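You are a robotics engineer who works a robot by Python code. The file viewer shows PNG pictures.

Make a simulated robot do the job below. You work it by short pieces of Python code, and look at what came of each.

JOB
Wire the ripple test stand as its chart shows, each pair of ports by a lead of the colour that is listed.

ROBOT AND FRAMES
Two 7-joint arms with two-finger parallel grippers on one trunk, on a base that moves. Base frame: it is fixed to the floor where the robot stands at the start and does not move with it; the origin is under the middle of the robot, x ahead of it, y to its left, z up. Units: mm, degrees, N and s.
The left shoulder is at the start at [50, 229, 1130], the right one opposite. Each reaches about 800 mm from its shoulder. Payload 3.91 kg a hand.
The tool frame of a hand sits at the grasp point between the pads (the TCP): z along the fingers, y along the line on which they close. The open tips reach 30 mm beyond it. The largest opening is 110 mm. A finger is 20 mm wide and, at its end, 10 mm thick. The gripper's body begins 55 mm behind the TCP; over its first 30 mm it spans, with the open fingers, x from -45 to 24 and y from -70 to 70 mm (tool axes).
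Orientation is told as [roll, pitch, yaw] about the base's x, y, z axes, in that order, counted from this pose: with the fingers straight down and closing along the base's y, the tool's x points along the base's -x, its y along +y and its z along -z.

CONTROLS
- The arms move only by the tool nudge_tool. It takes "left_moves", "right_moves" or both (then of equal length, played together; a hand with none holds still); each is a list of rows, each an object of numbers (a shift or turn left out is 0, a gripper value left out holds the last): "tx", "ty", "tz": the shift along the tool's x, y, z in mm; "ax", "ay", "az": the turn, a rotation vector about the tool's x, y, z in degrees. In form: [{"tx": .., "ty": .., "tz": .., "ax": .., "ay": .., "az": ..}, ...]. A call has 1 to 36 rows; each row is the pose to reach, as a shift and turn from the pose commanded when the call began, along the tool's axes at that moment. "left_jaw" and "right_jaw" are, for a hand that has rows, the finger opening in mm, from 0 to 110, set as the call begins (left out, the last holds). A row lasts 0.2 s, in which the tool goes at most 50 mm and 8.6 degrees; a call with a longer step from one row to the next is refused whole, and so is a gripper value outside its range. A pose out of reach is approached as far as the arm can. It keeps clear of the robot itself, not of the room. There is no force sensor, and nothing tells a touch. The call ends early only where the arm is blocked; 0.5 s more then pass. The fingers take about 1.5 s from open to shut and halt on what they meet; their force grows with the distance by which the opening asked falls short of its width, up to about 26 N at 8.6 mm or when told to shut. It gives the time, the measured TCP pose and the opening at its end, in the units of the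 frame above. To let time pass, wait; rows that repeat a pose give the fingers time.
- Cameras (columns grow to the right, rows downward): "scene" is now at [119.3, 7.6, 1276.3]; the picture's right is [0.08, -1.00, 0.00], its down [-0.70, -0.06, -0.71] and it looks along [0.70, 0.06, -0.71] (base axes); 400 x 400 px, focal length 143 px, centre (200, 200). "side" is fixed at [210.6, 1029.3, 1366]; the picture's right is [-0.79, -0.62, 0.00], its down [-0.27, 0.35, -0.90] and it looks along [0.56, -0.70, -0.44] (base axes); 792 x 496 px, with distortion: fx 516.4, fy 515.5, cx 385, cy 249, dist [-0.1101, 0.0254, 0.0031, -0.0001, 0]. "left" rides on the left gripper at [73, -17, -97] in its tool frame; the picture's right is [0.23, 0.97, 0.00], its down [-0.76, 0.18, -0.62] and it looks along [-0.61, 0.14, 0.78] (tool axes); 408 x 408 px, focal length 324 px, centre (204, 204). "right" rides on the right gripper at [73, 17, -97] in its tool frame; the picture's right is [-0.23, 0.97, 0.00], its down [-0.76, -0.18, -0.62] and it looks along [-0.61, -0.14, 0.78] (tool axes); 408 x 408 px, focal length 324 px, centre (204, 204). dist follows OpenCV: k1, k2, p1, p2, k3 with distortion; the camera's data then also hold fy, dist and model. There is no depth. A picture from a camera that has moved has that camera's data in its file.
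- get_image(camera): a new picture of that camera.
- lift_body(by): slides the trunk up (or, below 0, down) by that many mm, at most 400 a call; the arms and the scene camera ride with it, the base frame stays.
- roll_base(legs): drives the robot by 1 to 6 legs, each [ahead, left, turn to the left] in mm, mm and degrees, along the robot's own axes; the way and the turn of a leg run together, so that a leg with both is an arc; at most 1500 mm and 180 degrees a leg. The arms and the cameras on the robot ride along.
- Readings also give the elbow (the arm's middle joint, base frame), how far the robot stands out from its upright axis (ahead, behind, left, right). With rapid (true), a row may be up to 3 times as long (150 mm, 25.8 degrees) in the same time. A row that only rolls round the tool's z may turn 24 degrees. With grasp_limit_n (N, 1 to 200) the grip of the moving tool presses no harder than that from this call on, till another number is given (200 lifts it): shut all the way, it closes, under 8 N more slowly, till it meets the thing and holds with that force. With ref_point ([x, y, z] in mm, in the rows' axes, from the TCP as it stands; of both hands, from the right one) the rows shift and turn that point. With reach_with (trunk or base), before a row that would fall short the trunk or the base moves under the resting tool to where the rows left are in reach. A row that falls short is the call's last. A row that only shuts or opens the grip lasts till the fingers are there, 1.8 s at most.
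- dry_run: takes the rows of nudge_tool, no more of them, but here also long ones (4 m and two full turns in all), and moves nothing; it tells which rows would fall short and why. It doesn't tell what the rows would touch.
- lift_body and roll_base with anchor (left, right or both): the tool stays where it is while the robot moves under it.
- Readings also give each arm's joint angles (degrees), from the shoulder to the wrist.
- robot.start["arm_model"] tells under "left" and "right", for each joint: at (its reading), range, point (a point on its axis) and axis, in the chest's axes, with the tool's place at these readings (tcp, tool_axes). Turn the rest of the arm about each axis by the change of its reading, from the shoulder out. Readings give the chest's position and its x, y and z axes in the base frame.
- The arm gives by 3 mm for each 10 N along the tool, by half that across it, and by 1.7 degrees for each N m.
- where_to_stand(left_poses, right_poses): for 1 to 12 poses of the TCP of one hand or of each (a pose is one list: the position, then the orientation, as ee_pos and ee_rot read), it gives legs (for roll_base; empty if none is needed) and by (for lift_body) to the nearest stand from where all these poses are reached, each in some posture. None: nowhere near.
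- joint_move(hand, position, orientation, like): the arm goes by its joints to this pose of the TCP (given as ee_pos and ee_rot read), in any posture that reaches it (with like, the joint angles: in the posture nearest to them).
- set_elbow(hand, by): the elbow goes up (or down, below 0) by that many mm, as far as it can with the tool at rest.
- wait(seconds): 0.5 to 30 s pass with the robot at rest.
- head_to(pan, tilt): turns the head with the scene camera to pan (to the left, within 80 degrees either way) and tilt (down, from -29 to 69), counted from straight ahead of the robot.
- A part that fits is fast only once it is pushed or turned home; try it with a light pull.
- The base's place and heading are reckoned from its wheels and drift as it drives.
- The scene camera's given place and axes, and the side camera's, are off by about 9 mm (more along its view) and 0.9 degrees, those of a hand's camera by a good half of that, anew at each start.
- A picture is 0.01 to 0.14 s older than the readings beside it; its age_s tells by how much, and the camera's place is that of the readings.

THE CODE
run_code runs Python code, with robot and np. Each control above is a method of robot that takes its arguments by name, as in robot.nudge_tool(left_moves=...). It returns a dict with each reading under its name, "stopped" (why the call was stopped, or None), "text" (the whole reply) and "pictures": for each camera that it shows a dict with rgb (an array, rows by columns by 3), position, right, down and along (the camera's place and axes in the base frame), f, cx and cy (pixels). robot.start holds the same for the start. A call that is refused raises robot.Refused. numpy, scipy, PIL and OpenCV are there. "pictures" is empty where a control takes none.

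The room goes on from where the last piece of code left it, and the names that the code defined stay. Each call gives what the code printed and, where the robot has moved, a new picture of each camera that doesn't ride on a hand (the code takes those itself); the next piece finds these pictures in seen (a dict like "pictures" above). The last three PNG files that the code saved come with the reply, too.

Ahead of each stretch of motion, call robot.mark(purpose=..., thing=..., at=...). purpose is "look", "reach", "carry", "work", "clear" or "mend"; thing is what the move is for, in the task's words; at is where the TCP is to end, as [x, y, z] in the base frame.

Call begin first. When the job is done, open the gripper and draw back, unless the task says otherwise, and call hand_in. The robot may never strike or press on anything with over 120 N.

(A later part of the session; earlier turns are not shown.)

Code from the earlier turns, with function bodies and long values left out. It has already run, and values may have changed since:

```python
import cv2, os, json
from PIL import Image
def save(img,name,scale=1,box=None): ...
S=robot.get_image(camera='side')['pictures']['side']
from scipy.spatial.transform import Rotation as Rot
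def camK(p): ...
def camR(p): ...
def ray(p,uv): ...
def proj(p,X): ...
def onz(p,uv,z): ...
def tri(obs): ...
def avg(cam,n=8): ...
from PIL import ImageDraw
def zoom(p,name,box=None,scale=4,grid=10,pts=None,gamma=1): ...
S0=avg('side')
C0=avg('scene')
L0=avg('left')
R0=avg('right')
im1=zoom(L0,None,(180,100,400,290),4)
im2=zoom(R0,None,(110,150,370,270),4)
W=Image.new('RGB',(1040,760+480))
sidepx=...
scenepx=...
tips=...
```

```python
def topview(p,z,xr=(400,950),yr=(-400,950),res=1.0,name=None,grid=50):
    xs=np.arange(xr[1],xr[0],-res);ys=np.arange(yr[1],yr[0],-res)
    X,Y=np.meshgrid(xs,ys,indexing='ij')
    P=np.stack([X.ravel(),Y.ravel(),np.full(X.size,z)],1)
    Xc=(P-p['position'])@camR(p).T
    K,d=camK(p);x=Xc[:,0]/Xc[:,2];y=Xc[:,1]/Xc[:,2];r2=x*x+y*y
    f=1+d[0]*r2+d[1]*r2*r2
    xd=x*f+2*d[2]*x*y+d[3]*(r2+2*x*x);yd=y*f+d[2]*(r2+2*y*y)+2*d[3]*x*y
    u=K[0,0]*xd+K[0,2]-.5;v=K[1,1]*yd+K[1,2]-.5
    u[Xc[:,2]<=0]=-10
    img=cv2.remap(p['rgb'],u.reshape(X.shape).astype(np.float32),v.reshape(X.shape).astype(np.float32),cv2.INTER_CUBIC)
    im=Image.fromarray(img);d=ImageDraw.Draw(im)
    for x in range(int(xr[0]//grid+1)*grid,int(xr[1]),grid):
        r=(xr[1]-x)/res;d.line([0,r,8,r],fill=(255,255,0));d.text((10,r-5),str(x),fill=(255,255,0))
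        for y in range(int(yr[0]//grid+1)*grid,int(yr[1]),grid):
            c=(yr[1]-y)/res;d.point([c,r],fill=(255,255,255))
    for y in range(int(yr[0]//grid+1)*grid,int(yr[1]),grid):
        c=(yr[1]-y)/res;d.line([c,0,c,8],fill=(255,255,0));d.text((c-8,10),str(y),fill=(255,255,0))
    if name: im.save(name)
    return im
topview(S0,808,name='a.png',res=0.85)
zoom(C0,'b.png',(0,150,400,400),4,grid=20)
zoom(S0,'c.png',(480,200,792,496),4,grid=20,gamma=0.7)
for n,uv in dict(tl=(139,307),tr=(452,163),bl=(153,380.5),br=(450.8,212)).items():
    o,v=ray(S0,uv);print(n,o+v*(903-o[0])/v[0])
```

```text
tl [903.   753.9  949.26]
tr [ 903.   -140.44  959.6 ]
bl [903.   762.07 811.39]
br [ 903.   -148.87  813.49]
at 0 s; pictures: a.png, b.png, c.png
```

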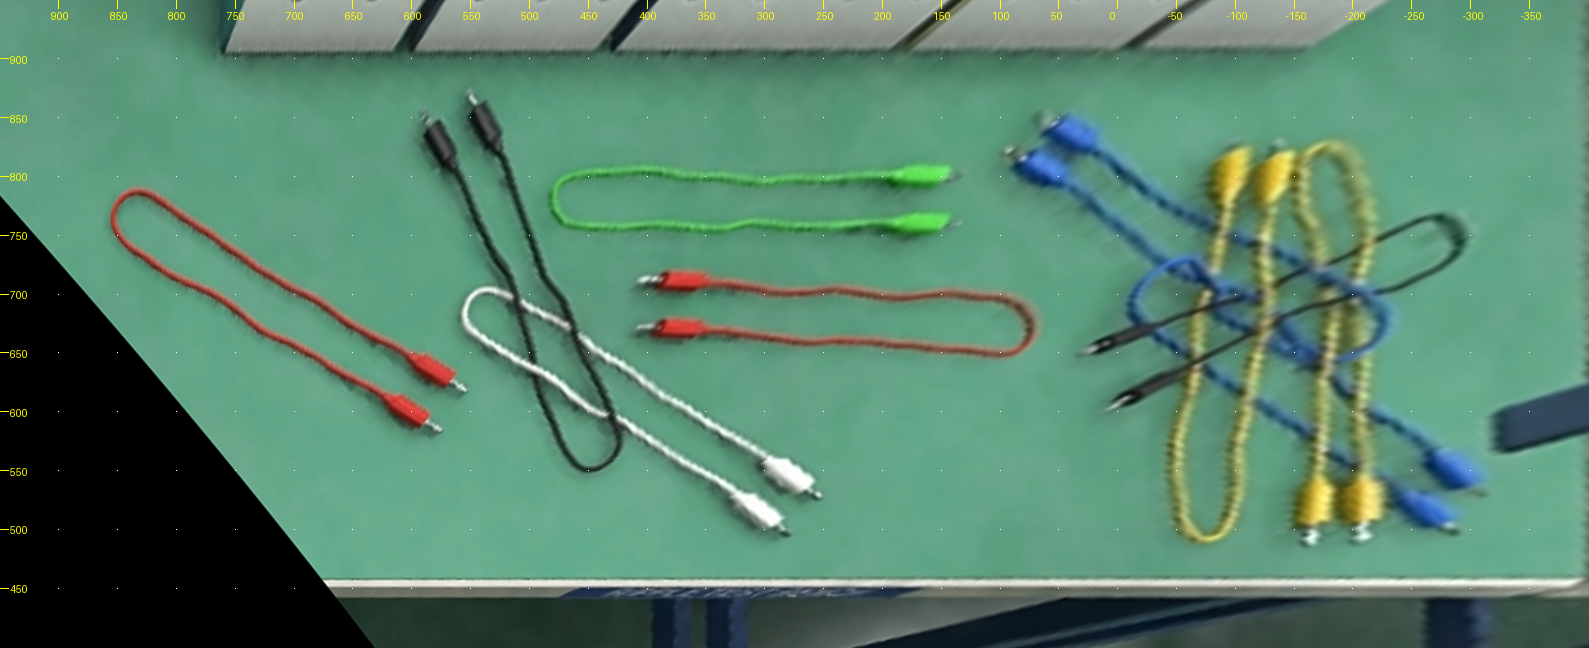

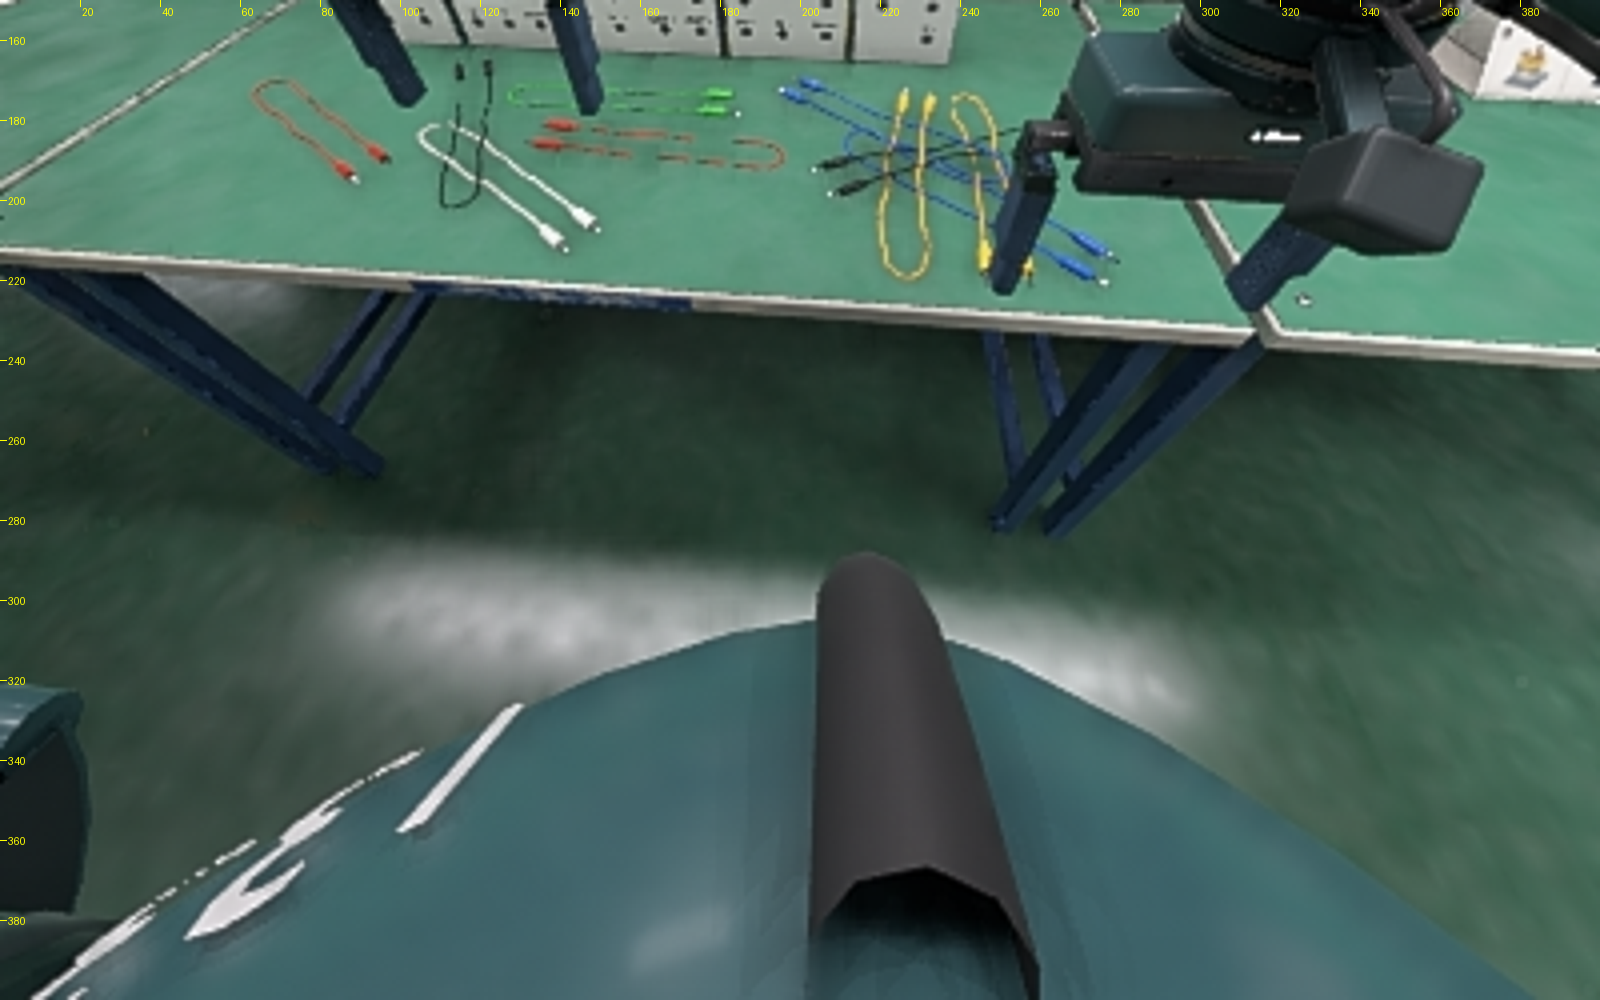

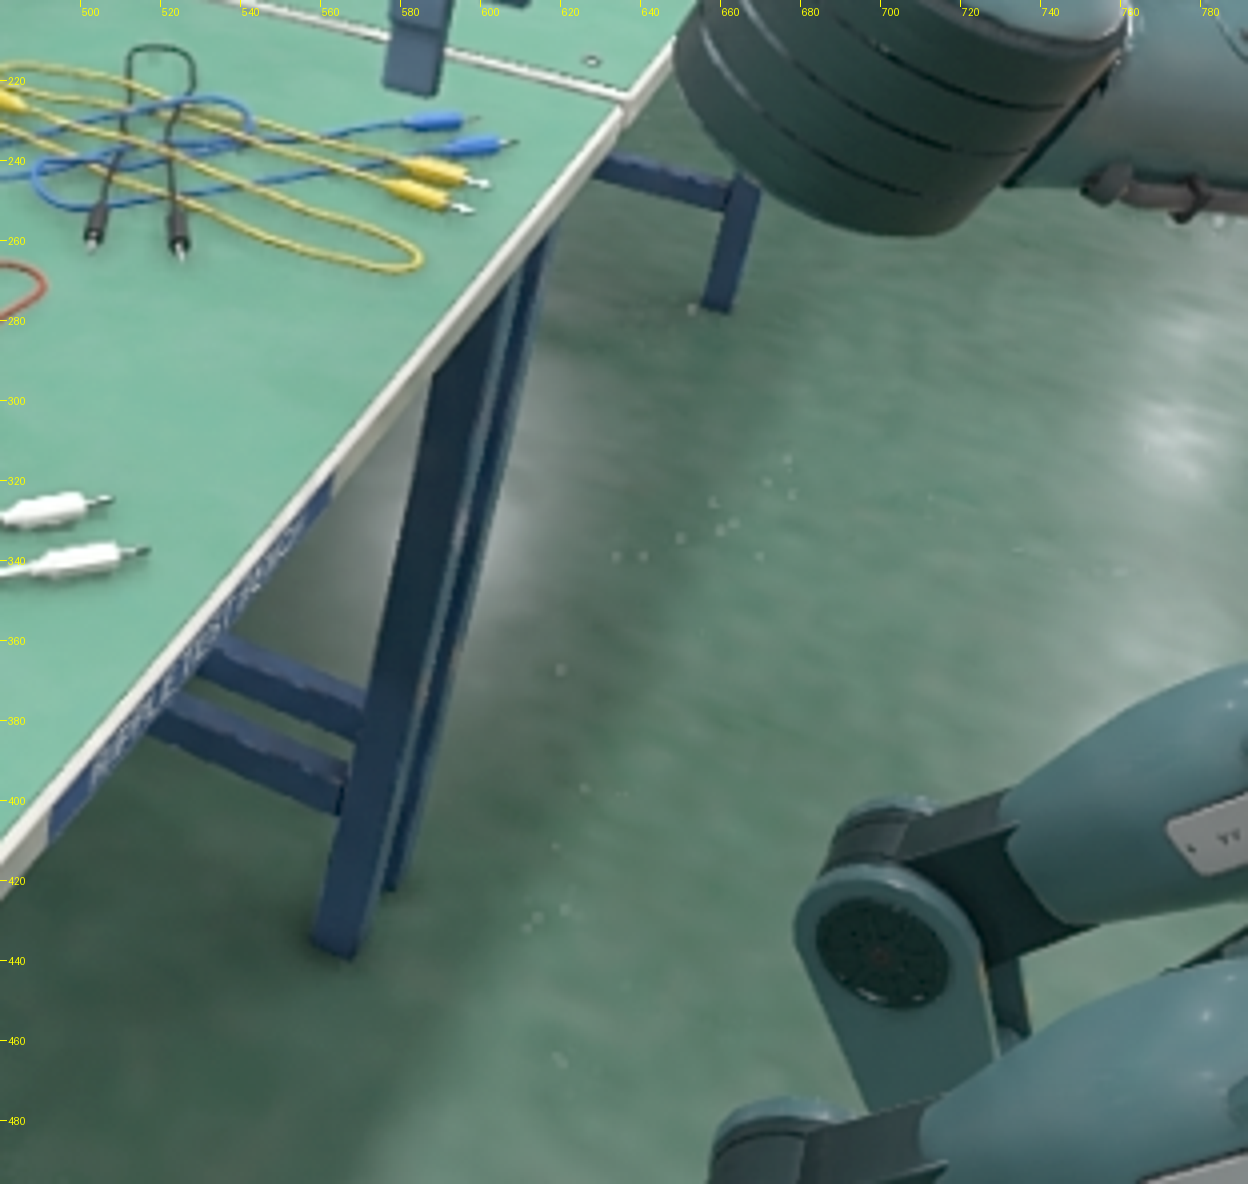

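```python
AM_=robot.start['arm_model']
def rodr(a,t):
    K=np.array([[0,-a[2],a[1]],[a[2],0,-a[0]],[-a[1],a[0],0]]);return np.eye(3)+np.sin(t)*K+(1-np.cos(t))*K@K
def orth(M):
    u,s,vt=np.linalg.svd(M);return u@vt
MOD={h:dict(at=np.array(m['at']),rg=np.array(m['range']),p=np.array(m['point']),a=np.array(m['axis'])/np.linalg.norm(m['axis'],axis=1)[:,None],tcp=np.array(m['tcp']),R=orth(np.array(m['tool_axes']).T)) for h,m in AM_.items()}
def fk(h,q,full=False):
    m=MOD[h];R=np.eye(3);t=np.zeros(3);ps=[];ax=[]
    for i in range(7):
        ps.append(R@m['p'][i]+t);ax.append(R@m['a'][i])
        Ri=rodr(m['a'][i],np.radians(q[i]-m['at'][i]))
        t=t+R@(m['p'][i]-Ri@m['p'][i]);R=R@Ri
    P=R@m['tcp']+t;RR=R@m['R']
    return (P,RR,np.array(ps),np.array(ax)) if full else (P,RR)
def ik(h,P,R,q0,iters=60,null=0.0,marg=3):
    m=MOD[h];q=np.array(q0,float);lo=m['rg'][:,0]+marg;hi=m['rg'][:,1]-marg
    for it in range(iters):
        p,r,ps,ax=fk(h,q,True)
        e=np.r_[(P-p)/300,Rot.from_matrix(R@r.T).as_rotvec()]
        if np.abs(e).max()<3e-4 and (null==0 or it>10):break
        J=np.vstack([np.cross(ax,p-ps).T/300,ax.T])
        w=np.ones(7)
        for k in range(3):
            Jw=J*w
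            dq=Jw.T@np.linalg.solve(Jw@Jw.T+1e-3*np.eye(6),e)
            if null:
                g=-((q-(lo+hi)/2)/((hi-lo)/2))**5*null*w
                dq=dq+g-Jw.T@np.linalg.solve(Jw@Jw.T+1e-6*np.eye(6),Jw@g)
            bad=((q<=lo+1e-6)&(dq<0))|((q>=hi-1e-6)&(dq>0))
            if not (bad&(w>0)).any():break
            w[bad]=0
        dq*=min(1,0.4/max(1e-9,np.abs(dq).max()))
        q=np.clip(q+np.degrees(dq),lo,hi)
    p,r=fk(h,q)
    return q,np.linalg.norm(P-p),np.degrees(np.linalg.norm(Rot.from_matrix(R@r.T).as_rotvec()))
RD=np.diag([-1.,1,-1])
def rpy2R(e): return Rot.from_euler('xyz',e,degrees=True).as_matrix()@RD
def R2rpy(R): return Rot.from_matrix(R@RD.T).as_euler('xyz',degrees=True)
def Rtool(yaw,a):
    # camera over the plug's tip; plug heading yaw; fingers leaning a degrees toward the tip
    d=np.array([np.cos(np.radians(yaw)),np.sin(np.radians(yaw)),0]);up=np.array([0,0,1.]);s,c=np.sin(np.radians(a)),np.cos(np.radians(a))
    z=s*d-c*up;x=c*d+s*up;return np.stack([x,np.cross(z,x),z],1)
def tv(u,v): return np.array([950-v*.85,950-u*.85])
plugpx=dict(rL1=((433,371),(466,390)),rL2=((408,410),(441,431)),kL1=((438,141),(424,113)),kL2=((484,121),(468,91)),
 g1=((925,175),(961,175)),g2=((925,222),(961,222)),rM1=((681,281),(638,281)),rM2=((679,328),(637,328)),
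 w1=((790,475),(821,496)),w2=((760,513),(789,533)),bA1=((1075,133),(1042,116)),bA2=((1040,167),(1005,150)),
 yA1=((1233,172),(1238,141)),yA2=((1275,170),(1280,139)),kR1=((1118,340),(1078,355)),kR2=((1143,392),(1108,407)),
 yB1=((1315,502),(1311,543)),yB2=((1361,498),(1361,541)),bB1=((1452,467),(1485,493)),bB2=((1428,511),(1460,531)))
plugs={}
for k,(c,t) in plugpx.items():
    c=tv(*c);t=tv(*t);plugs[k]=(c,np.degrees(np.arctan2(*(t-c)[::-1])));print(k,c,round(plugs[k][1]),round(np.linalg.norm(t-c)))
ports0={}
for k,uv in sidepx.items():
    o,v=ray(S0,uv);ports0[k]=o+v*(903-o[0])/v[0]
print({k:np.round(v,0).tolist() for k,v in ports0.items()})
for h in MOD:
    p=MOD[h]['p'];print(np.linalg.norm(p[3]-p[1]),np.linalg.norm(p[5]-p[3]),np.linalg.norm(MOD[h]['tcp']-p[5]))
    P,R=fk(h,[0,0,0,2,0,0,0]);print(P,R)
```

```text
rL1 [634.65 581.95] -120 32
rL2 [601.5 603.2] -122 33
kL1 [830.15 577.7 ] 27 27
kL2 [847.15 538.6 ] 28 29
g1 [801.25 163.75] -90 31
g2 [761.3  163.75] -90 31
rM1 [711.15 371.15] 90 37
rM2 [671.2  372.85] 90 36
w1 [546.25 278.5 ] -124 32
w2 [513.95 304.  ] -125 30
bA1 [836.95  36.25] 63 32
bA2 [808.05  66.  ] 64 33
yA1 [803.8  -98.05] -9 27
yA2 [ 805.5  -133.75] -9 27
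kR1 [661.   -0.3] 111 36
kR2 [616.8  -21.55] 113 32
yB1 [ 523.3  -167.75] 174 35
yB2 [ 526.7  -206.85] 180 37
bB1 [ 553.05 -284.2 ] -128 36
bB2 [ 515.65 -263.8 ] -122 32
{'RA': [903.0, 720.0, 852.0], 'RB': [903.0, 660.0, 852.0], 'BP': [903.0, 576.0, 852.0], 'BM': [903.0, 526.0, 853.0], 'BE': [903.0, 476.0, 852.0], 'ACA': [903.0, 406.0, 903.0], 'ACB': [903.0, 351.0, 903.0], 'DCP': [903.0, 406.0, 853.0], 'DCM': [903.0, 351.0, 853.0], 'OP': [903.0, 281.0, 853.0], 'OM': [903.0, 226.0, 854.0], 'SH': [903.0, 227.0, 903.0], 'TE': [903.0, 157.0, 904.0], 'IP': [903.0, 157.0, 854.0], 'IM': [903.0, 102.0, 854.0], 'SP': [903.0, 37.0, 904.0], 'SM': [903.0, 37.0, 854.0], 'AM': [903.0, -42.0, 905.0], 'VP': [903.0, -112.0, 905.0], 'VM': [903.0, -113.0, 855.0]}
310.6867554306105 300.6640816592497 190.00005263157166
[  67.26  229.01 -800.44] [[-1.   -0.    0.03]
 [-0.    1.   -0.  ]
 [-0.03 -0.   -1.  ]]
310.653150635882 300.63647483297837 190.00002631578766
[  67.28 -229.   -800.37] [[-1.   -0.    0.03]
 [-0.    1.   -0.  ]
 [-0.03 -0.   -1.  ]]
at 0 s; pictures: none, as the robot has not moved
```

```python
for h in MOD: print(np.round(fk(h,[0]*7,True)[3],2).tolist())
L1,L2,L3=310.67,300.65,190.
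def Rax(a,t):
    # batch rotation about fixed axis
    K=np.array([[0,-a[2],a[1]],[a[2],0,-a[0]],[-a[1],a[0],0]],float);t=np.asarray(t)[:,None,None]
    return np.eye(3)+np.sin(t)*K+(1-np.cos(t))*(K@K)
AX0={h:np.round(fk(h,[0]*7,True)[3]) for h in MOD}
PSI=np.radians(np.arange(-180,180,4.))
def aik(h,P,R,psi=PSI):
    """P in chest frame. returns q[n,7] for both wrist branches, elbow[n,3]"""
    A=AX0[h];Sh=np.array([50,229 if h=='left' else -229,0.]);W=P-L3*R[:,2];d=np.linalg.norm(W-Sh)
    if d>L1+L2-0.2 or d<150: return None,None
    n=(W-Sh)/d;c=(L1*L1+d*d-L2*L2)/(2*d);r=np.sqrt(L1*L1-c*c)
    e1=np.array([0,0,-1.]);e1=e1-n*(e1@n);e1/=np.linalg.norm(e1);e2=np.cross(n,e1)
    E=Sh+n*c+r*(np.cos(psi)[:,None]*e1+np.sin(psi)[:,None]*e2)
    u=(E-Sh)/L1;f=(W-E)/L2;sg=1 if h=='left' else -1
    out=[];Es=[]
    for br in (0,1):
        q2=np.arcsin(np.clip(sg*u[:,1],-1,1));q1=np.arctan2(u[:,0],-u[:,2])
        if br: q2=np.pi-q2;q1=(q1+2*np.pi)%(2*np.pi)-np.pi
        R2=Rax(A[0],q1)@Rax(A[1],q2)
        fl=np.einsum('nji,nj->ni',R2,f)
        q4=np.arccos(np.clip(-fl[:,2],-1,1));q3=np.arctan2(fl[:,1],fl[:,0])*A[2][2]
        R4=R2@Rax(A[2],q3)@Rax(A[3],q4)
        M=np.einsum('nji,jk->nik',R4,R@RD.T)
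        for s in (1,-1):
            b=s*np.arccos(np.clip(M[:,2,2],-1,1));a=np.arctan2(s*M[:,1,2],s*M[:,0,2]);g=np.arctan2(s*M[:,2,1],-s*M[:,2,0])
            out.append(np.degrees(np.stack([q1,q2,q3,q4,a*A[4][2],b*A[5][1],g*A[6][2]],1)));Es.append(E)
    return np.array(out),np.array(Es)
def margin(h,q):
    rg=MOD[h]['rg'];return np.minimum(q-rg[:,0],rg[:,1]-q).min(-1)
for h in MOD:
    q,E=aik(h,MOD[h]['tcp'],MOD[h]['R']);q=q.reshape(-1,7);i=np.abs(q-MOD[h]['at']).sum(1).argmin();print(q[i],MOD[h]['at'])
```

```text
[[0.0, -1.0, 0.0], [1.0, 0.0, 0.0], [0.0, 0.0, 1.0], [0.0, -1.0, -0.0], [0.0, 0.0, 1.0], [0.0, -1.0, -0.0], [-0.0, 0.0, 1.0]]
[[0.0, -1.0, 0.0], [-1.0, 0.0, -0.0], [0.0, 0.0, -1.0], [-0.0, -1.0, 0.0], [0.0, -0.0, -1.0], [-0.0, -1.0, 0.0], [0.0, -0.0, -1.0]]
[ 100.12   46.63  -75.15   98.08  -79.38  110.78 -125.64] [ 101.04   50.6   -77.14  105.59  -76.92  108.44 -122.03]
[ 87.43  35.77 -59.92 118.88 -77.21 115.84 -94.46] [ 84.79  38.83 -58.2  126.4  -75.53 115.16 -90.3 ]
at 0 s; pictures: none, as the robot has not moved
```

```python
for h in MOD: print(np.round(fk(h,[0]*7,True)[2],1).tolist())
```

```text
[[50.0, 164.6, 0.0], [50.0, 229.0, 0.0], [50.0, 229.1, -93.0], [70.0, 229.0, -310.0], [50.0, 229.0, -406.0], [50.0, 229.1, -610.0], [50.1, 229.1, -665.0]]
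[[50.0, -164.6, 0.0], [50.0, -229.0, 0.0], [50.0, -229.0, -93.0], [70.1, -229.0, -310.0], [50.1, -229.1, -406.0], [50.1, -229.1, -610.0], [50.1, -229.1, -665.0]]
at 0 s; pictures: none, as the robot has not moved
```

```python
d1,d2=np.arctan(20/310),np.arctan(20/300)
def aik(h,P,R,psi=PSI):
    A=AX0[h];Sh=np.array([50,229 if h=='left' else -229,0.]);W=P-L3*R[:,2];d=np.linalg.norm(W-Sh)
    if d>L1+L2-0.2 or d<150: return None,None
    n=(W-Sh)/d;c=(L1*L1+d*d-L2*L2)/(2*d);r=np.sqrt(L1*L1-c*c)
    e1=np.array([0,0,-1.]);e1=e1-n*(e1@n);e1/=np.linalg.norm(e1);e2=np.cross(n,e1)
    rad=(np.cos(psi)[:,None]*e1+np.sin(psi)[:,None]*e2)
    E=Sh+n*c+r*rad
    al=np.arctan2(r,c)+d1; u=np.cos(al)*n+np.sin(al)*rad
    be=np.arctan2(r,d-c)+d2; f=np.cos(be)*n-np.sin(be)*rad
    sg=1 if h=='left' else -1
    out=[];Es=[]
    for br in (0,1):
        q2=np.arcsin(np.clip(sg*u[:,1],-1,1));q1=np.arctan2(u[:,0],-u[:,2])
        if br: q2=np.pi-q2;q1=(q1+2*np.pi)%(2*np.pi)-np.pi
        R2=Rax(A[0],q1)@Rax(A[1],q2)
        fl=np.einsum('nji,nj->ni',R2,f)
        q4=np.arccos(np.clip(-fl[:,2],-1,1));q3=np.arctan2(fl[:,1],fl[:,0])*A[2][2]
        R4=R2@Rax(A[2],q3)@Rax(A[3],q4)
        M=np.einsum('nji,jk->nik',R4,R@RD.T)
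        for s in (1,-1):
            b=s*np.arccos(np.clip(M[:,2,2],-1,1));a=np.arctan2(s*M[:,1,2],s*M[:,0,2]);g=np.arctan2(s*M[:,2,1],-s*M[:,2,0])
            out.append(np.degrees(np.stack([q1,q2,q3,q4,a*A[4][2],b*A[5][1],g*A[6][2]],1)));Es.append(E)
    return np.array(out),np.array(Es)
for h in MOD:
    q,E=aik(h,MOD[h]['tcp'],MOD[h]['R']);q=q.reshape(-1,7);i=np.abs(q-MOD[h]['at']).sum(1).argmin();print(q[i],MOD[h]['at'])
def best(h,P,R,chest):
    q,E=aik(h,np.array(P)-chest,R)
    if q is None: return -99,None,None
    q=q[0];E=E[0]+chest;m=margin(h,q);m=np.where(E[:,2]>920,m,-98);i=m.argmax();return m[i],q[i],E[i]
def tcp_for(pt,yaw,a):
    R=Rtool(yaw,a);return np.array(pt)-R@np.array([-4,0,26.]),R
for chest in ([200,300,1130],[200,300,1250],[250,300,1200]):
  chest=np.array(chest,float);print('chest',chest)
  for a in (30,45):
    for h in MOD:
        print(a,h,' '.join(f"{k}:{best(h,*tcp_for([*c,815],y,a),chest)[0]:.0f}" for k,(c,y) in plugs.items()))
        print('   ports',' '.join(f"{k}:{best(h,*tcp_for(p-[20,0,0],0,a),chest)[0]:.0f}" for k,p in ports0.items()))
```

```text
[ 103.45   50.89  -80.25  105.58  -75.88  106.88 -122.42] [ 101.04   50.6   -77.14  105.59  -76.92  108.44 -122.03]
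[ 85.05  38.94 -58.48 126.39 -75.45 114.94 -90.36] [ 84.79  38.83 -58.2  126.4  -75.53 115.16 -90.3 ]
chest [ 200.  300. 1130.]
30 left rL1:40 rL2:40 kL1:49 kL2:48 g1:-99 g2:16 rM1:21 rM2:23 w1:41 w2:32 bA1:-99 bA2:-99 yA1:-99 yA2:-99 kR1:-99 kR2:-99 yB1:-99 yB2:-99 bB1:-99 bB2:-99
   ports RA:26 RB:20 BP:30 BM:36 BE:41 ACA:40 ACB:32 DCP:39 DCM:30 OP:17 OM:-99 SH:1 TE:-99 IP:-99 IM:-99 SP:-99 SM:-99 AM:-99 VP:-99 VM:-99
30 right rL1:-99 rL2:-99 kL1:-99 kL2:-99 g1:19 g2:25 rM1:33 rM2:28 w1:22 w2:19 bA1:49 bA2:45 yA1:37 yA2:30 kR1:42 kR2:41 yB1:22 yB2:25 bB1:25 bB2:23
   ports RA:-99 RB:-99 BP:-99 BM:-99 BE:-99 ACA:-99 ACB:10 DCP:-99 DCM:8 OP:25 OM:34 SH:35 TE:42 IP:43 IM:39 SP:30 SM:31 AM:18 VP:25 VM:25
45 left rL1:30 rL2:31 kL1:48 kL2:46 g1:-99 g2:24 rM1:10 rM2:13 w1:46 w2:37 bA1:-99 bA2:-99 yA1:-99 yA2:-99 kR1:-99 kR2:-99 yB1:-99 yB2:-99 bB1:-99 bB2:-99
   ports RA:26 RB:36 BP:48 BM:52 BE:55 ACA:46 ACB:38 DCP:45 DCM:36 OP:24 OM:13 SH:15 TE:-99 IP:-99 IM:-99 SP:-99 SM:-99 AM:-99 VP:-99 VM:-99
45 right rL1:-99 rL2:-99 kL1:-99 kL2:-99 g1:-99 g2:15 rM1:42 rM2:39 w1:11 w2:9 bA1:49 bA2:54 yA1:54 yA2:50 kR1:31 kR2:32 yB1:23 yB2:25 bB1:19 bB2:16
   ports RA:-99 RB:-99 BP:-99 BM:-99 BE:-99 ACA:6 ACB:19 DCP:3 DCM:18 OP:31 OM:40 SH:41 TE:52 IP:51 IM:54 SP:47 SM:50 AM:37 VP:25 VM:26
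chest [ 200.  300. 1250.]
30 left rL1:48 rL2:47 kL1:53 kL2:45 g1:-99 g2:-99 rM1:17 rM2:22 w1:46 w2:46 bA1:-99 bA2:-99 yA1:-99 yA2:-99 kR1:-99 kR2:-99 yB1:-99 yB2:-99 bB1:-99 bB2:-99
   ports RA:28 RB:22 BP:27 BM:35 BE:40 ACA:36 ACB:27 DCP:32 DCM:22 OP:-99 OM:-99 SH:-99 TE:-99 IP:-99 IM:-99 SP:-99 SM:-99 AM:-99 VP:-99 VM:-99
30 right rL1:-99 rL2:-99 kL1:-99 kL2:-99 g1:-99 g2:18 rM1:30 rM2:33 w1:21 w2:18 bA1:20 bA2:44 yA1:39 yA2:31 kR1:47 kR2:49 yB1:34 yB2:34 bB1:40 bB2:40
   ports RA:-99 RB:-99 BP:-99 BM:-99 BE:-99 ACA:-99 ACB:-99 DCP:-99 DCM:-99 OP:14 OM:27 SH:31 TE:41 IP:38 IM:38 SP:32 SM:30 AM:19 VP:27 VM:28
45 left rL1:34 rL2:34 kL1:55 kL2:47 g1:-99 g2:-99 rM1:-99 rM2:10 w1:48 w2:54 bA1:-99 bA2:-99 yA1:-99 yA2:-99 kR1:-99 kR2:-99 yB1:-99 yB2:-99 bB1:-99 bB2:-99
   ports RA:30 RB:42 BP:53 BM:54 BE:48 ACA:42 ACB:33 DCP:39 DCM:30 OP:15 OM:-99 SH:7 TE:-99 IP:-99 IM:-99 SP:-99 SM:-99 AM:-99 VP:-99 VM:-99
45 right rL1:-99 rL2:-99 kL1:-99 kL2:-99 g1:-99 g2:-99 rM1:34 rM2:40 w1:8 w2:7 bA1:-99 bA2:40 yA1:62 yA2:58 kR1:34 kR2:34 yB1:27 yB2:28 bB1:30 bB2:30
   ports RA:-99 RB:-99 BP:-99 BM:-99 BE:-99 ACA:-99 ACB:13 DCP:-99 DCM:5 OP:24 OM:33 SH:37 TE:47 IP:44 IM:51 SP:51 SM:52 AM:44 VP:28 VM:29
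chest [ 250.  300. 1200.]
30 left rL1:47 rL2:47 kL1:50 kL2:48 g1:13 g2:21 rM1:23 rM2:24 w1:38 w2:30 bA1:-99 bA2:-99 yA1:-99 yA2:-99 kR1:-99 kR2:-99 yB1:-99 yB2:-99 bB1:-99 bB2:-99
   ports RA:26 RB:27 BP:41 BM:46 BE:50 ACA:46 ACB:38 DCP:44 DCM:36 OP:23 OM:11 SH:14 TE:-99 IP:-99 IM:-99 SP:-99 SM:-99 AM:-99 VP:-99 VM:-99
30 right rL1:-99 rL2:-99 kL1:-99 kL2:-99 g1:25 g2:28 rM1:31 rM2:30 w1:22 w2:20 bA1:50 bA2:43 yA1:47 yA2:40 kR1:49 kR2:49 yB1:29 yB2:30 bB1:33 bB2:34
   ports RA:-99 RB:-99 BP:-99 BM:-99 BE:-99 ACA:6 ACB:19 DCP:1 DCM:17 OP:30 OM:39 SH:41 TE:52 IP:50 IM:48 SP:41 SM:42 AM:30 VP:25 VM:25
45 left rL1:37 rL2:37 kL1:47 kL2:45 g1:20 g2:28 rM1:12 rM2:14 w1:44 w2:36 bA1:-99 bA2:-99 yA1:-99 yA2:-99 kR1:-99 kR2:-99 yB1:-99 yB2:-99 bB1:-99 bB2:-99
   ports RA:38 RB:48 BP:57 BM:58 BE:58 ACA:50 ACB:42 DCP:48 DCM:40 OP:28 OM:17 SH:19 TE:3 IP:-2 IM:-99 SP:-99 SM:-99 AM:-99 VP:-99 VM:-99
45 right rL1:-99 rL2:-99 kL1:-99 kL2:-99 g1:13 g2:18 rM1:43 rM2:38 w1:13 w2:11 bA1:58 bA2:57 yA1:51 yA2:55 kR1:37 kR2:38 yB1:23 yB2:26 bB1:26 bB2:23
   ports RA:-99 RB:-99 BP:-99 BM:-99 BE:-99 ACA:12 ACB:24 DCP:9 DCM:22 OP:34 OM:43 SH:45 TE:55 IP:54 IM:58 SP:53 SM:57 AM:47 VP:36 VM:40
at 0 s; pictures: none, as the robot has not moved
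```

```python
def ony(p,uv,y):
    o,v=ray(p,uv);return o+v*(y-o[1])/v[1]
for y in (-150,-100,-50,0): print('far knee front',ony(S0,(679,432),y))
for y in (50,100,150): print('near knee front',ony(S0,(657,496),y))
print('legs',onz(S0,(564,439),0),onz(C0,(250,282),0),onz(C0,(263,284),0),onz(C0,(93,268),0),onz(C0,(82,268),0))
print('edge',onz(S0,(560,320),808),onz(C0,(200,225),808))
# chest outline seen by head camera
for uv in [(216,288),(200,305)]:
    o,v=ray(C0,uv);print(v,[ (o+v*(z-o[2])/v[2]).round() for z in (1150,1100,800,450,200)])
zoom(S0,'a.png',(560,0,792,496),3,grid=20,gamma=0.6)
zoom(L0,'b.png',None,3,grid=20,gamma=0.5)
zoom(R0,'c.png',None,3,grid=20,gamma=0.5)
```

```text
far knee front [ 191.89 -150.    397.56]
far knee front [ 192.68 -100.    438.62]
far knee front [193.48 -50.   479.68]
far knee front [194.27   0.   520.74]
near knee front [189.83  50.   362.13]
near knee front [190.89 100.   413.39]
near knee front [191.95 150.   464.64]
legs [ 511.83 -355.85    0.  ] [ 497.93 -363.3     0.  ] [ 492.06 -464.03    0.  ] [494.75 958.29   0.  ] [ 486.85 1052.12    0.  ]
edge [453.41 176.88 808.  ] [447.28  35.2  808.  ]
[ 0.24 -0.08 -0.97] [array([ 150.,   -2., 1150.]), array([ 163.,   -6., 1100.]), array([236., -29., 800.]), array([322., -57., 450.]), array([384., -76., 200.])]
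[ 0.15  0.01 -0.99] [array([ 139.,    9., 1150.]), array([ 146.,   10., 1100.]), array([192.,  14., 800.]), array([246.,  18., 450.]), array([284.,  21., 200.])]
at 0 s; pictures: a.png, b.png, c.png
```

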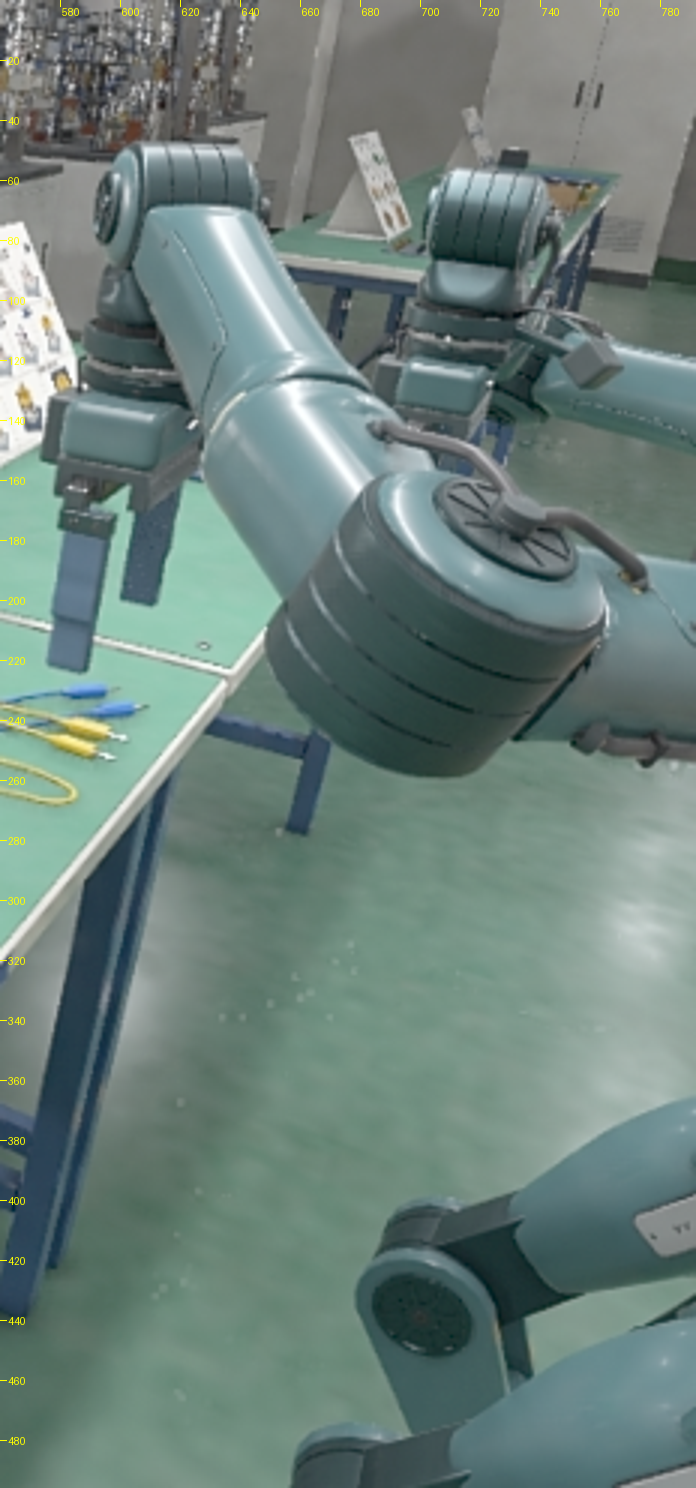

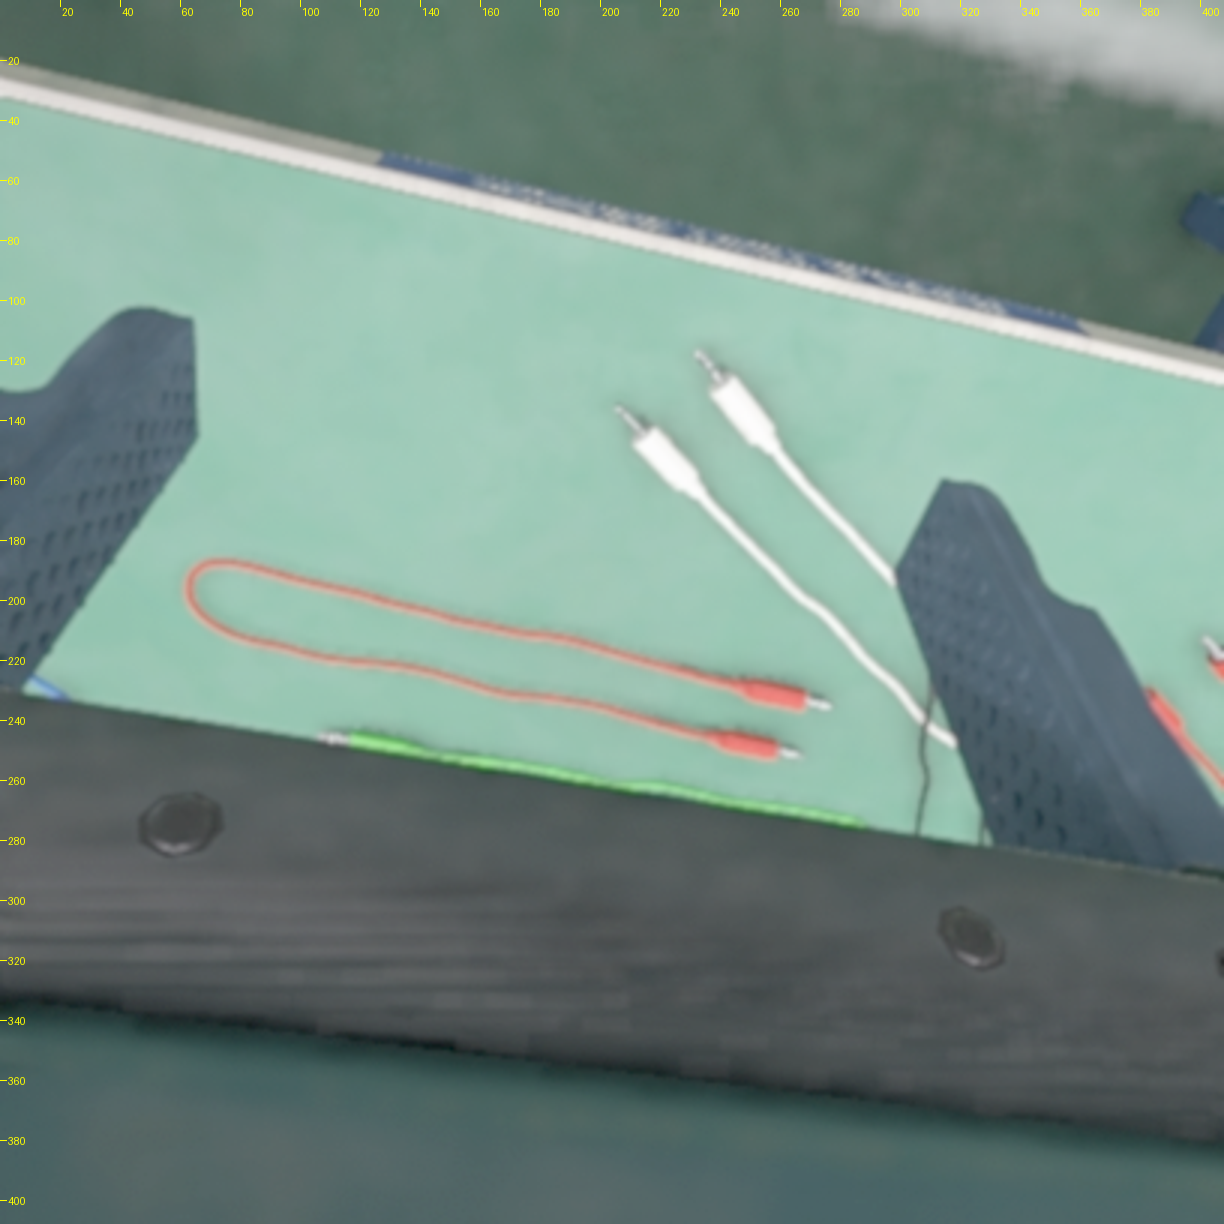

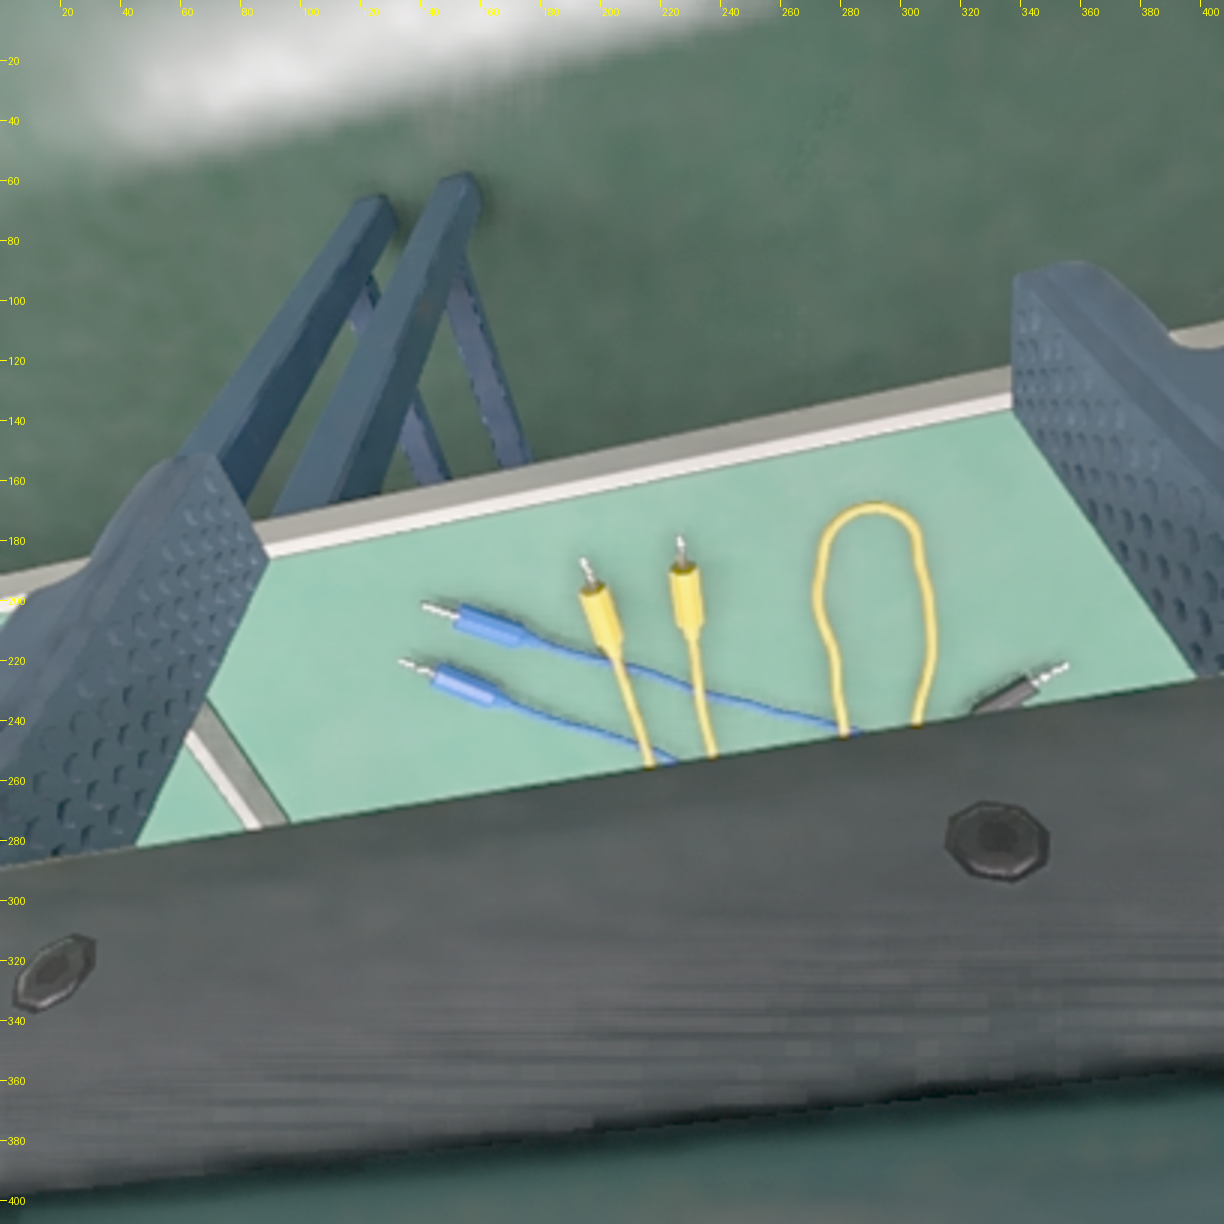

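```python
def state():
    return LAST
LAST=robot.start
def pose(h,r=None):
    r=r or LAST;return np.array(r[h+'_ee_pos'],float),rpy2R(r[h+'_ee_rot'])
r=robot.get_image(camera='left');print({k:v for k,v in r.items() if k!='pictures'})
NOM={}
for h,p in (('left',L0),('right',R0)):
    P,R=pose(h);t=R.T@(p['position']-P);M=camR(p)@R;NOM[h]=(t,M);print(h,t,M)
    for y in(-55,55):
        for x in(-10,10): print((x,y),proj(p,P+R@np.array([x,y,30.])))
```

```text
{'stopped': None, 'text': 'taken', 'taken': ''}
left [ 71.8 -18.1 -97.3] [[ 0.23  0.97 -0.  ]
 [-0.76  0.18 -0.62]
 [-0.61  0.14  0.78]]
(-10, -55) [ 80.98 150.91]
(10, -55) [ 80.89 108.54]
(-10, 55) [310.74 196.03]
(10, 55) [329.55 161.86]
right [ 73.87  16.73 -97.8 ] [[-0.23  0.97 -0.  ]
 [-0.76 -0.18 -0.62]
 [-0.61 -0.14  0.78]]
(-10, -55) [101.9  197.97]
(10, -55) [ 83.61 164.32]
(-10, 55) [329.85 153.39]
(10, 55) [330.18 111.71]
at 0 s; pictures: none, as the robot has not moved
```

```python
def rep(chest,Lp,Lq,Rp,Rq,a=45):
    chest=np.array(chest,float);s=str(chest)
    for h,pp,qq in (('left',Lp,Lq),('right',Rp,Rq)):
        s+=f'\n   {h}: '+' '.join(f"{k}:{best(h,*tcp_for([*plugs[k][0],815],plugs[k][1],a),chest)[0]:.0f}" for k in pp.split())
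        s+=' | '+' '.join(f"{k}:{best(h,*tcp_for(ports0[k]-[20,0,0],0,a),chest)[0]:.0f}" for k in qq.split())
    print(s)
for x in (250,280):
  for z in (1130,1190):
    rep([x,330,z],'kL1 kL2 rL1 rL2 g1 g2 rM1 rM2 w1 w2','RA RB BP BM BE DCP DCM OP SH','g1 g2 rM1 rM2 kR1 kR2 w1 w2 bA1 bA2 bB1 bB2','ACA ACB OP OM TE AM VP VM')
    rep([x,30,z],'kL1 kL2 rL1 g1 g2 rM1 rM2 w1 w2 yA1 yA2 yB1 yB2 kR1 kR2','BP BM BE DCP DCM OP OM SH TE IP IM SP','g1 g2 rM1 rM2 kR1 kR2 w1 w2 yA1 yA2 yB1 yB2 bA1 bA2 bB1 bB2','OM TE IP IM SP AM VP VM')
```

```text
[ 250.  330. 1130.]
   left: kL1:41 kL2:39 rL1:36 rL2:36 g1:20 g2:26 rM1:9 rM2:10 w1:38 w2:29 | RA:40 RB:47 BP:51 BM:52 BE:53 DCP:46 DCM:37 OP:25 SH:15
   right: g1:19 g2:18 rM1:39 rM2:30 kR1:33 kR2:33 w1:18 w2:15 bA1:54 bA2:53 bB1:21 bB2:18 | ACA:20 ACB:31 OP:42 OM:51 TE:49 AM:38 VP:27 VM:27
[ 250.   30. 1130.]
   left: kL1:56 kL2:61 rL1:-99 g1:49 g2:52 rM1:18 rM2:17 w1:37 w2:33 yA1:19 yA2:11 yB1:-9 yB2:-99 kR1:-4 kR2:-3 | BP:40 BM:34 BE:26 DCP:40 DCM:49 OP:51 OM:51 SH:49 TE:51 IP:53 IM:45 SP:36
   right: g1:-99 g2:-99 rM1:-12 rM2:-3 kR1:50 kR2:41 w1:-99 w2:-99 yA1:41 yA2:39 yB1:30 yB2:24 bA1:23 bA2:16 bB1:16 bB2:16 | OM:-99 TE:10 IP:8 IM:20 SP:33 AM:46 VP:50 VM:53
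[ 250.  330. 1190.]
   left: kL1:44 kL2:43 rL1:39 rL2:39 g1:14 g2:23 rM1:8 rM2:10 w1:45 w2:37 | RA:43 RB:50 BP:57 BM:57 BE:55 DCP:44 DCM:35 OP:22 SH:13
   right: g1:19 g2:20 rM1:44 rM2:40 kR1:35 kR2:35 w1:16 w2:14 bA1:56 bA2:59 bB1:27 bB2:25 | ACA:19 ACB:29 OP:40 OM:48 TE:53 AM:42 VP:28 VM:31
[ 250.   30. 1190.]
   left: kL1:59 kL2:64 rL1:-99 g1:51 g2:55 rM1:22 rM2:21 w1:44 w2:40 yA1:17 yA2:9 yB1:-99 yB2:-99 kR1:-99 kR2:-8 | BP:41 BM:35 BE:29 DCP:45 DCM:52 OP:56 OM:57 SH:52 TE:53 IP:52 IM:43 SP:34
   right: g1:-99 g2:-99 rM1:-99 rM2:-9 kR1:56 kR2:48 w1:-99 w2:-99 yA1:44 yA2:46 yB1:31 yB2:28 bA1:31 bA2:28 bB1:19 bB2:18 | OM:-99 TE:8 IP:5 IM:18 SP:32 AM:45 VP:54 VM:54
[ 280.  330. 1130.]
   left: kL1:38 kL2:36 rL1:38 rL2:38 g1:25 g2:30 rM1:10 rM2:11 w1:32 w2:24 | RA:41 RB:47 BP:44 BM:44 BE:46 DCP:48 DCM:39 OP:27 SH:18
   right: g1:18 g2:18 rM1:33 rM2:23 kR1:35 kR2:34 w1:18 w2:16 bA1:55 bA2:51 bB1:21 bB2:19 | ACA:23 ACB:33 OP:44 OM:48 TE:41 AM:41 VP:26 VM:32
[ 280.   30. 1130.]
   left: kL1:58 kL2:56 rL1:-99 g1:51 g2:54 rM1:17 rM2:16 w1:31 w2:28 yA1:20 yA2:13 yB1:-5 yB2:-14 kR1:-0 kR2:-1 | BP:37 BM:27 BE:31 DCP:44 DCM:46 OP:44 OM:44 SH:41 TE:44 IP:47 IM:47 SP:38
   right: g1:-99 g2:-99 rM1:-4 rM2:0 kR1:43 kR2:34 w1:-99 w2:-99 yA1:34 yA2:32 yB1:30 yB2:27 bA1:15 bA2:10 bB1:16 bB2:16 | OM:-7 TE:13 IP:12 IM:23 SP:35 AM:46 VP:43 VM:46
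[ 280.  330. 1190.]
   left: kL1:41 kL2:39 rL1:41 rL2:41 g1:21 g2:27 rM1:9 rM2:10 w1:39 w2:31 | RA:46 RB:52 BP:49 BM:49 BE:51 DCP:47 DCM:38 OP:25 SH:16
   right: g1:20 g2:20 rM1:41 rM2:37 kR1:37 kR2:37 w1:18 w2:15 bA1:58 bA2:57 bB1:27 bB2:24 | ACA:22 ACB:32 OP:42 OM:51 TE:45 AM:46 VP:33 VM:36
[ 280.   30. 1190.]
   left: kL1:64 kL2:63 rL1:-99 g1:54 g2:57 rM1:21 rM2:19 w1:38 w2:35 yA1:18 yA2:11 yB1:-10 yB2:-99 kR1:-3 kR2:-3 | BP:40 BM:34 BE:35 DCP:49 DCM:52 OP:49 OM:49 SH:45 TE:47 IP:52 IM:46 SP:37
   right: g1:-99 g2:-99 rM1:-11 rM2:-3 kR1:50 kR2:41 w1:-99 w2:-99 yA1:41 yA2:39 yB1:33 yB2:30 bA1:30 bA2:28 bB1:18 bB2:18 | OM:-99 TE:11 IP:9 IM:21 SP:34 AM:47 VP:46 VM:51
at 0 s; pictures: none, as the robot has not moved
```

```python
def show(r):
    global LAST
    LAST=r
    print('stopped:',r['stopped'],'t',r['t'],'base',r['robot x, y, heading'],'chest',r['chest position'])
    for h in('left','right'): print(h,r[h+'_ee_pos'],r[h+'_ee_rot'],'w',r[h+'_width'],'q',r[h+'_joint angles'],'el',r[h+'_elbow'])
robot.mark(purpose='reach',thing='black lead',at=[683,558,1084])
r=robot.roll_base(legs=[[260,330,0]]);show(r);print(r['text'])
L1p=avg('left',4);R1p=avg('right',4);C1=avg('scene',4);S1=avg('side',4)
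save(np.hstack([L1p['rgb'],R1p['rgb']]),'a.png',2)
for p in (L1p,R1p,C1): print(p['position'],p['along'])
```

```text
stopped: None t 3.5 base [261.4, 329.0, -0.5] chest [263.1, 325.6, 1130.0]
left [690.0, 549.9, 1085.5] [0.1, 0.1, -0.3] w 110.2 q [101.0, 50.6, -77.1, 105.6, -76.9, 108.4, -122.0] el [523.7, 780.7, 1175.8]
right [586.4, 182.6, 1059.9] [-0.1, -0.1, -0.4] w 109.9 q [84.8, 38.8, -58.2, 126.4, -75.5, 115.2, -90.3] el [564.0, -85.9, 1117.2]
t: 3.5
left_ee_pos: [690.0, 549.9, 1085.5]
left_ee_rot: [0.1, 0.1, -0.3]
left_width: 110.2
left_joint angles: [101.0, 50.6, -77.1, 105.6, -76.9, 108.4, -122.0]
left_elbow: [523.7, 780.7, 1175.8]
right_ee_pos: [586.4, 182.6, 1059.9]
right_ee_rot: [-0.1, -0.1, -0.4]
right_width: 109.9
right_joint angles: [84.8, 38.8, -58.2, 126.4, -75.5, 115.2, -90.3]
right_elbow: [564.0, -85.9, 1117.2]
trunk travel left (down, up): [-350.0, 153.0]
robot x, y, heading: [261.4, 329.0, -0.5]
stands out: [471.0, 295.0, 522.0, 481.0]
chest position: [263.1, 325.6, 1130.0]
chest axes: [[1.0, -0.0064, 0.0001], [0.0064, 1.0, 0.0006], [-0.0001, -0.0006, 1.0]]
head pan, tilt: [4.8, 45.0]
[ 615.6  534.3 1181. ] [ 0.61  0.14 -0.78]
[ 512.8  202.3 1157.3] [ 0.61 -0.14 -0.78]
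[ 382.5  333.1 1276.3] [ 0.71  0.06 -0.71]
at 4 s; pictures: scene, side, a.png
```

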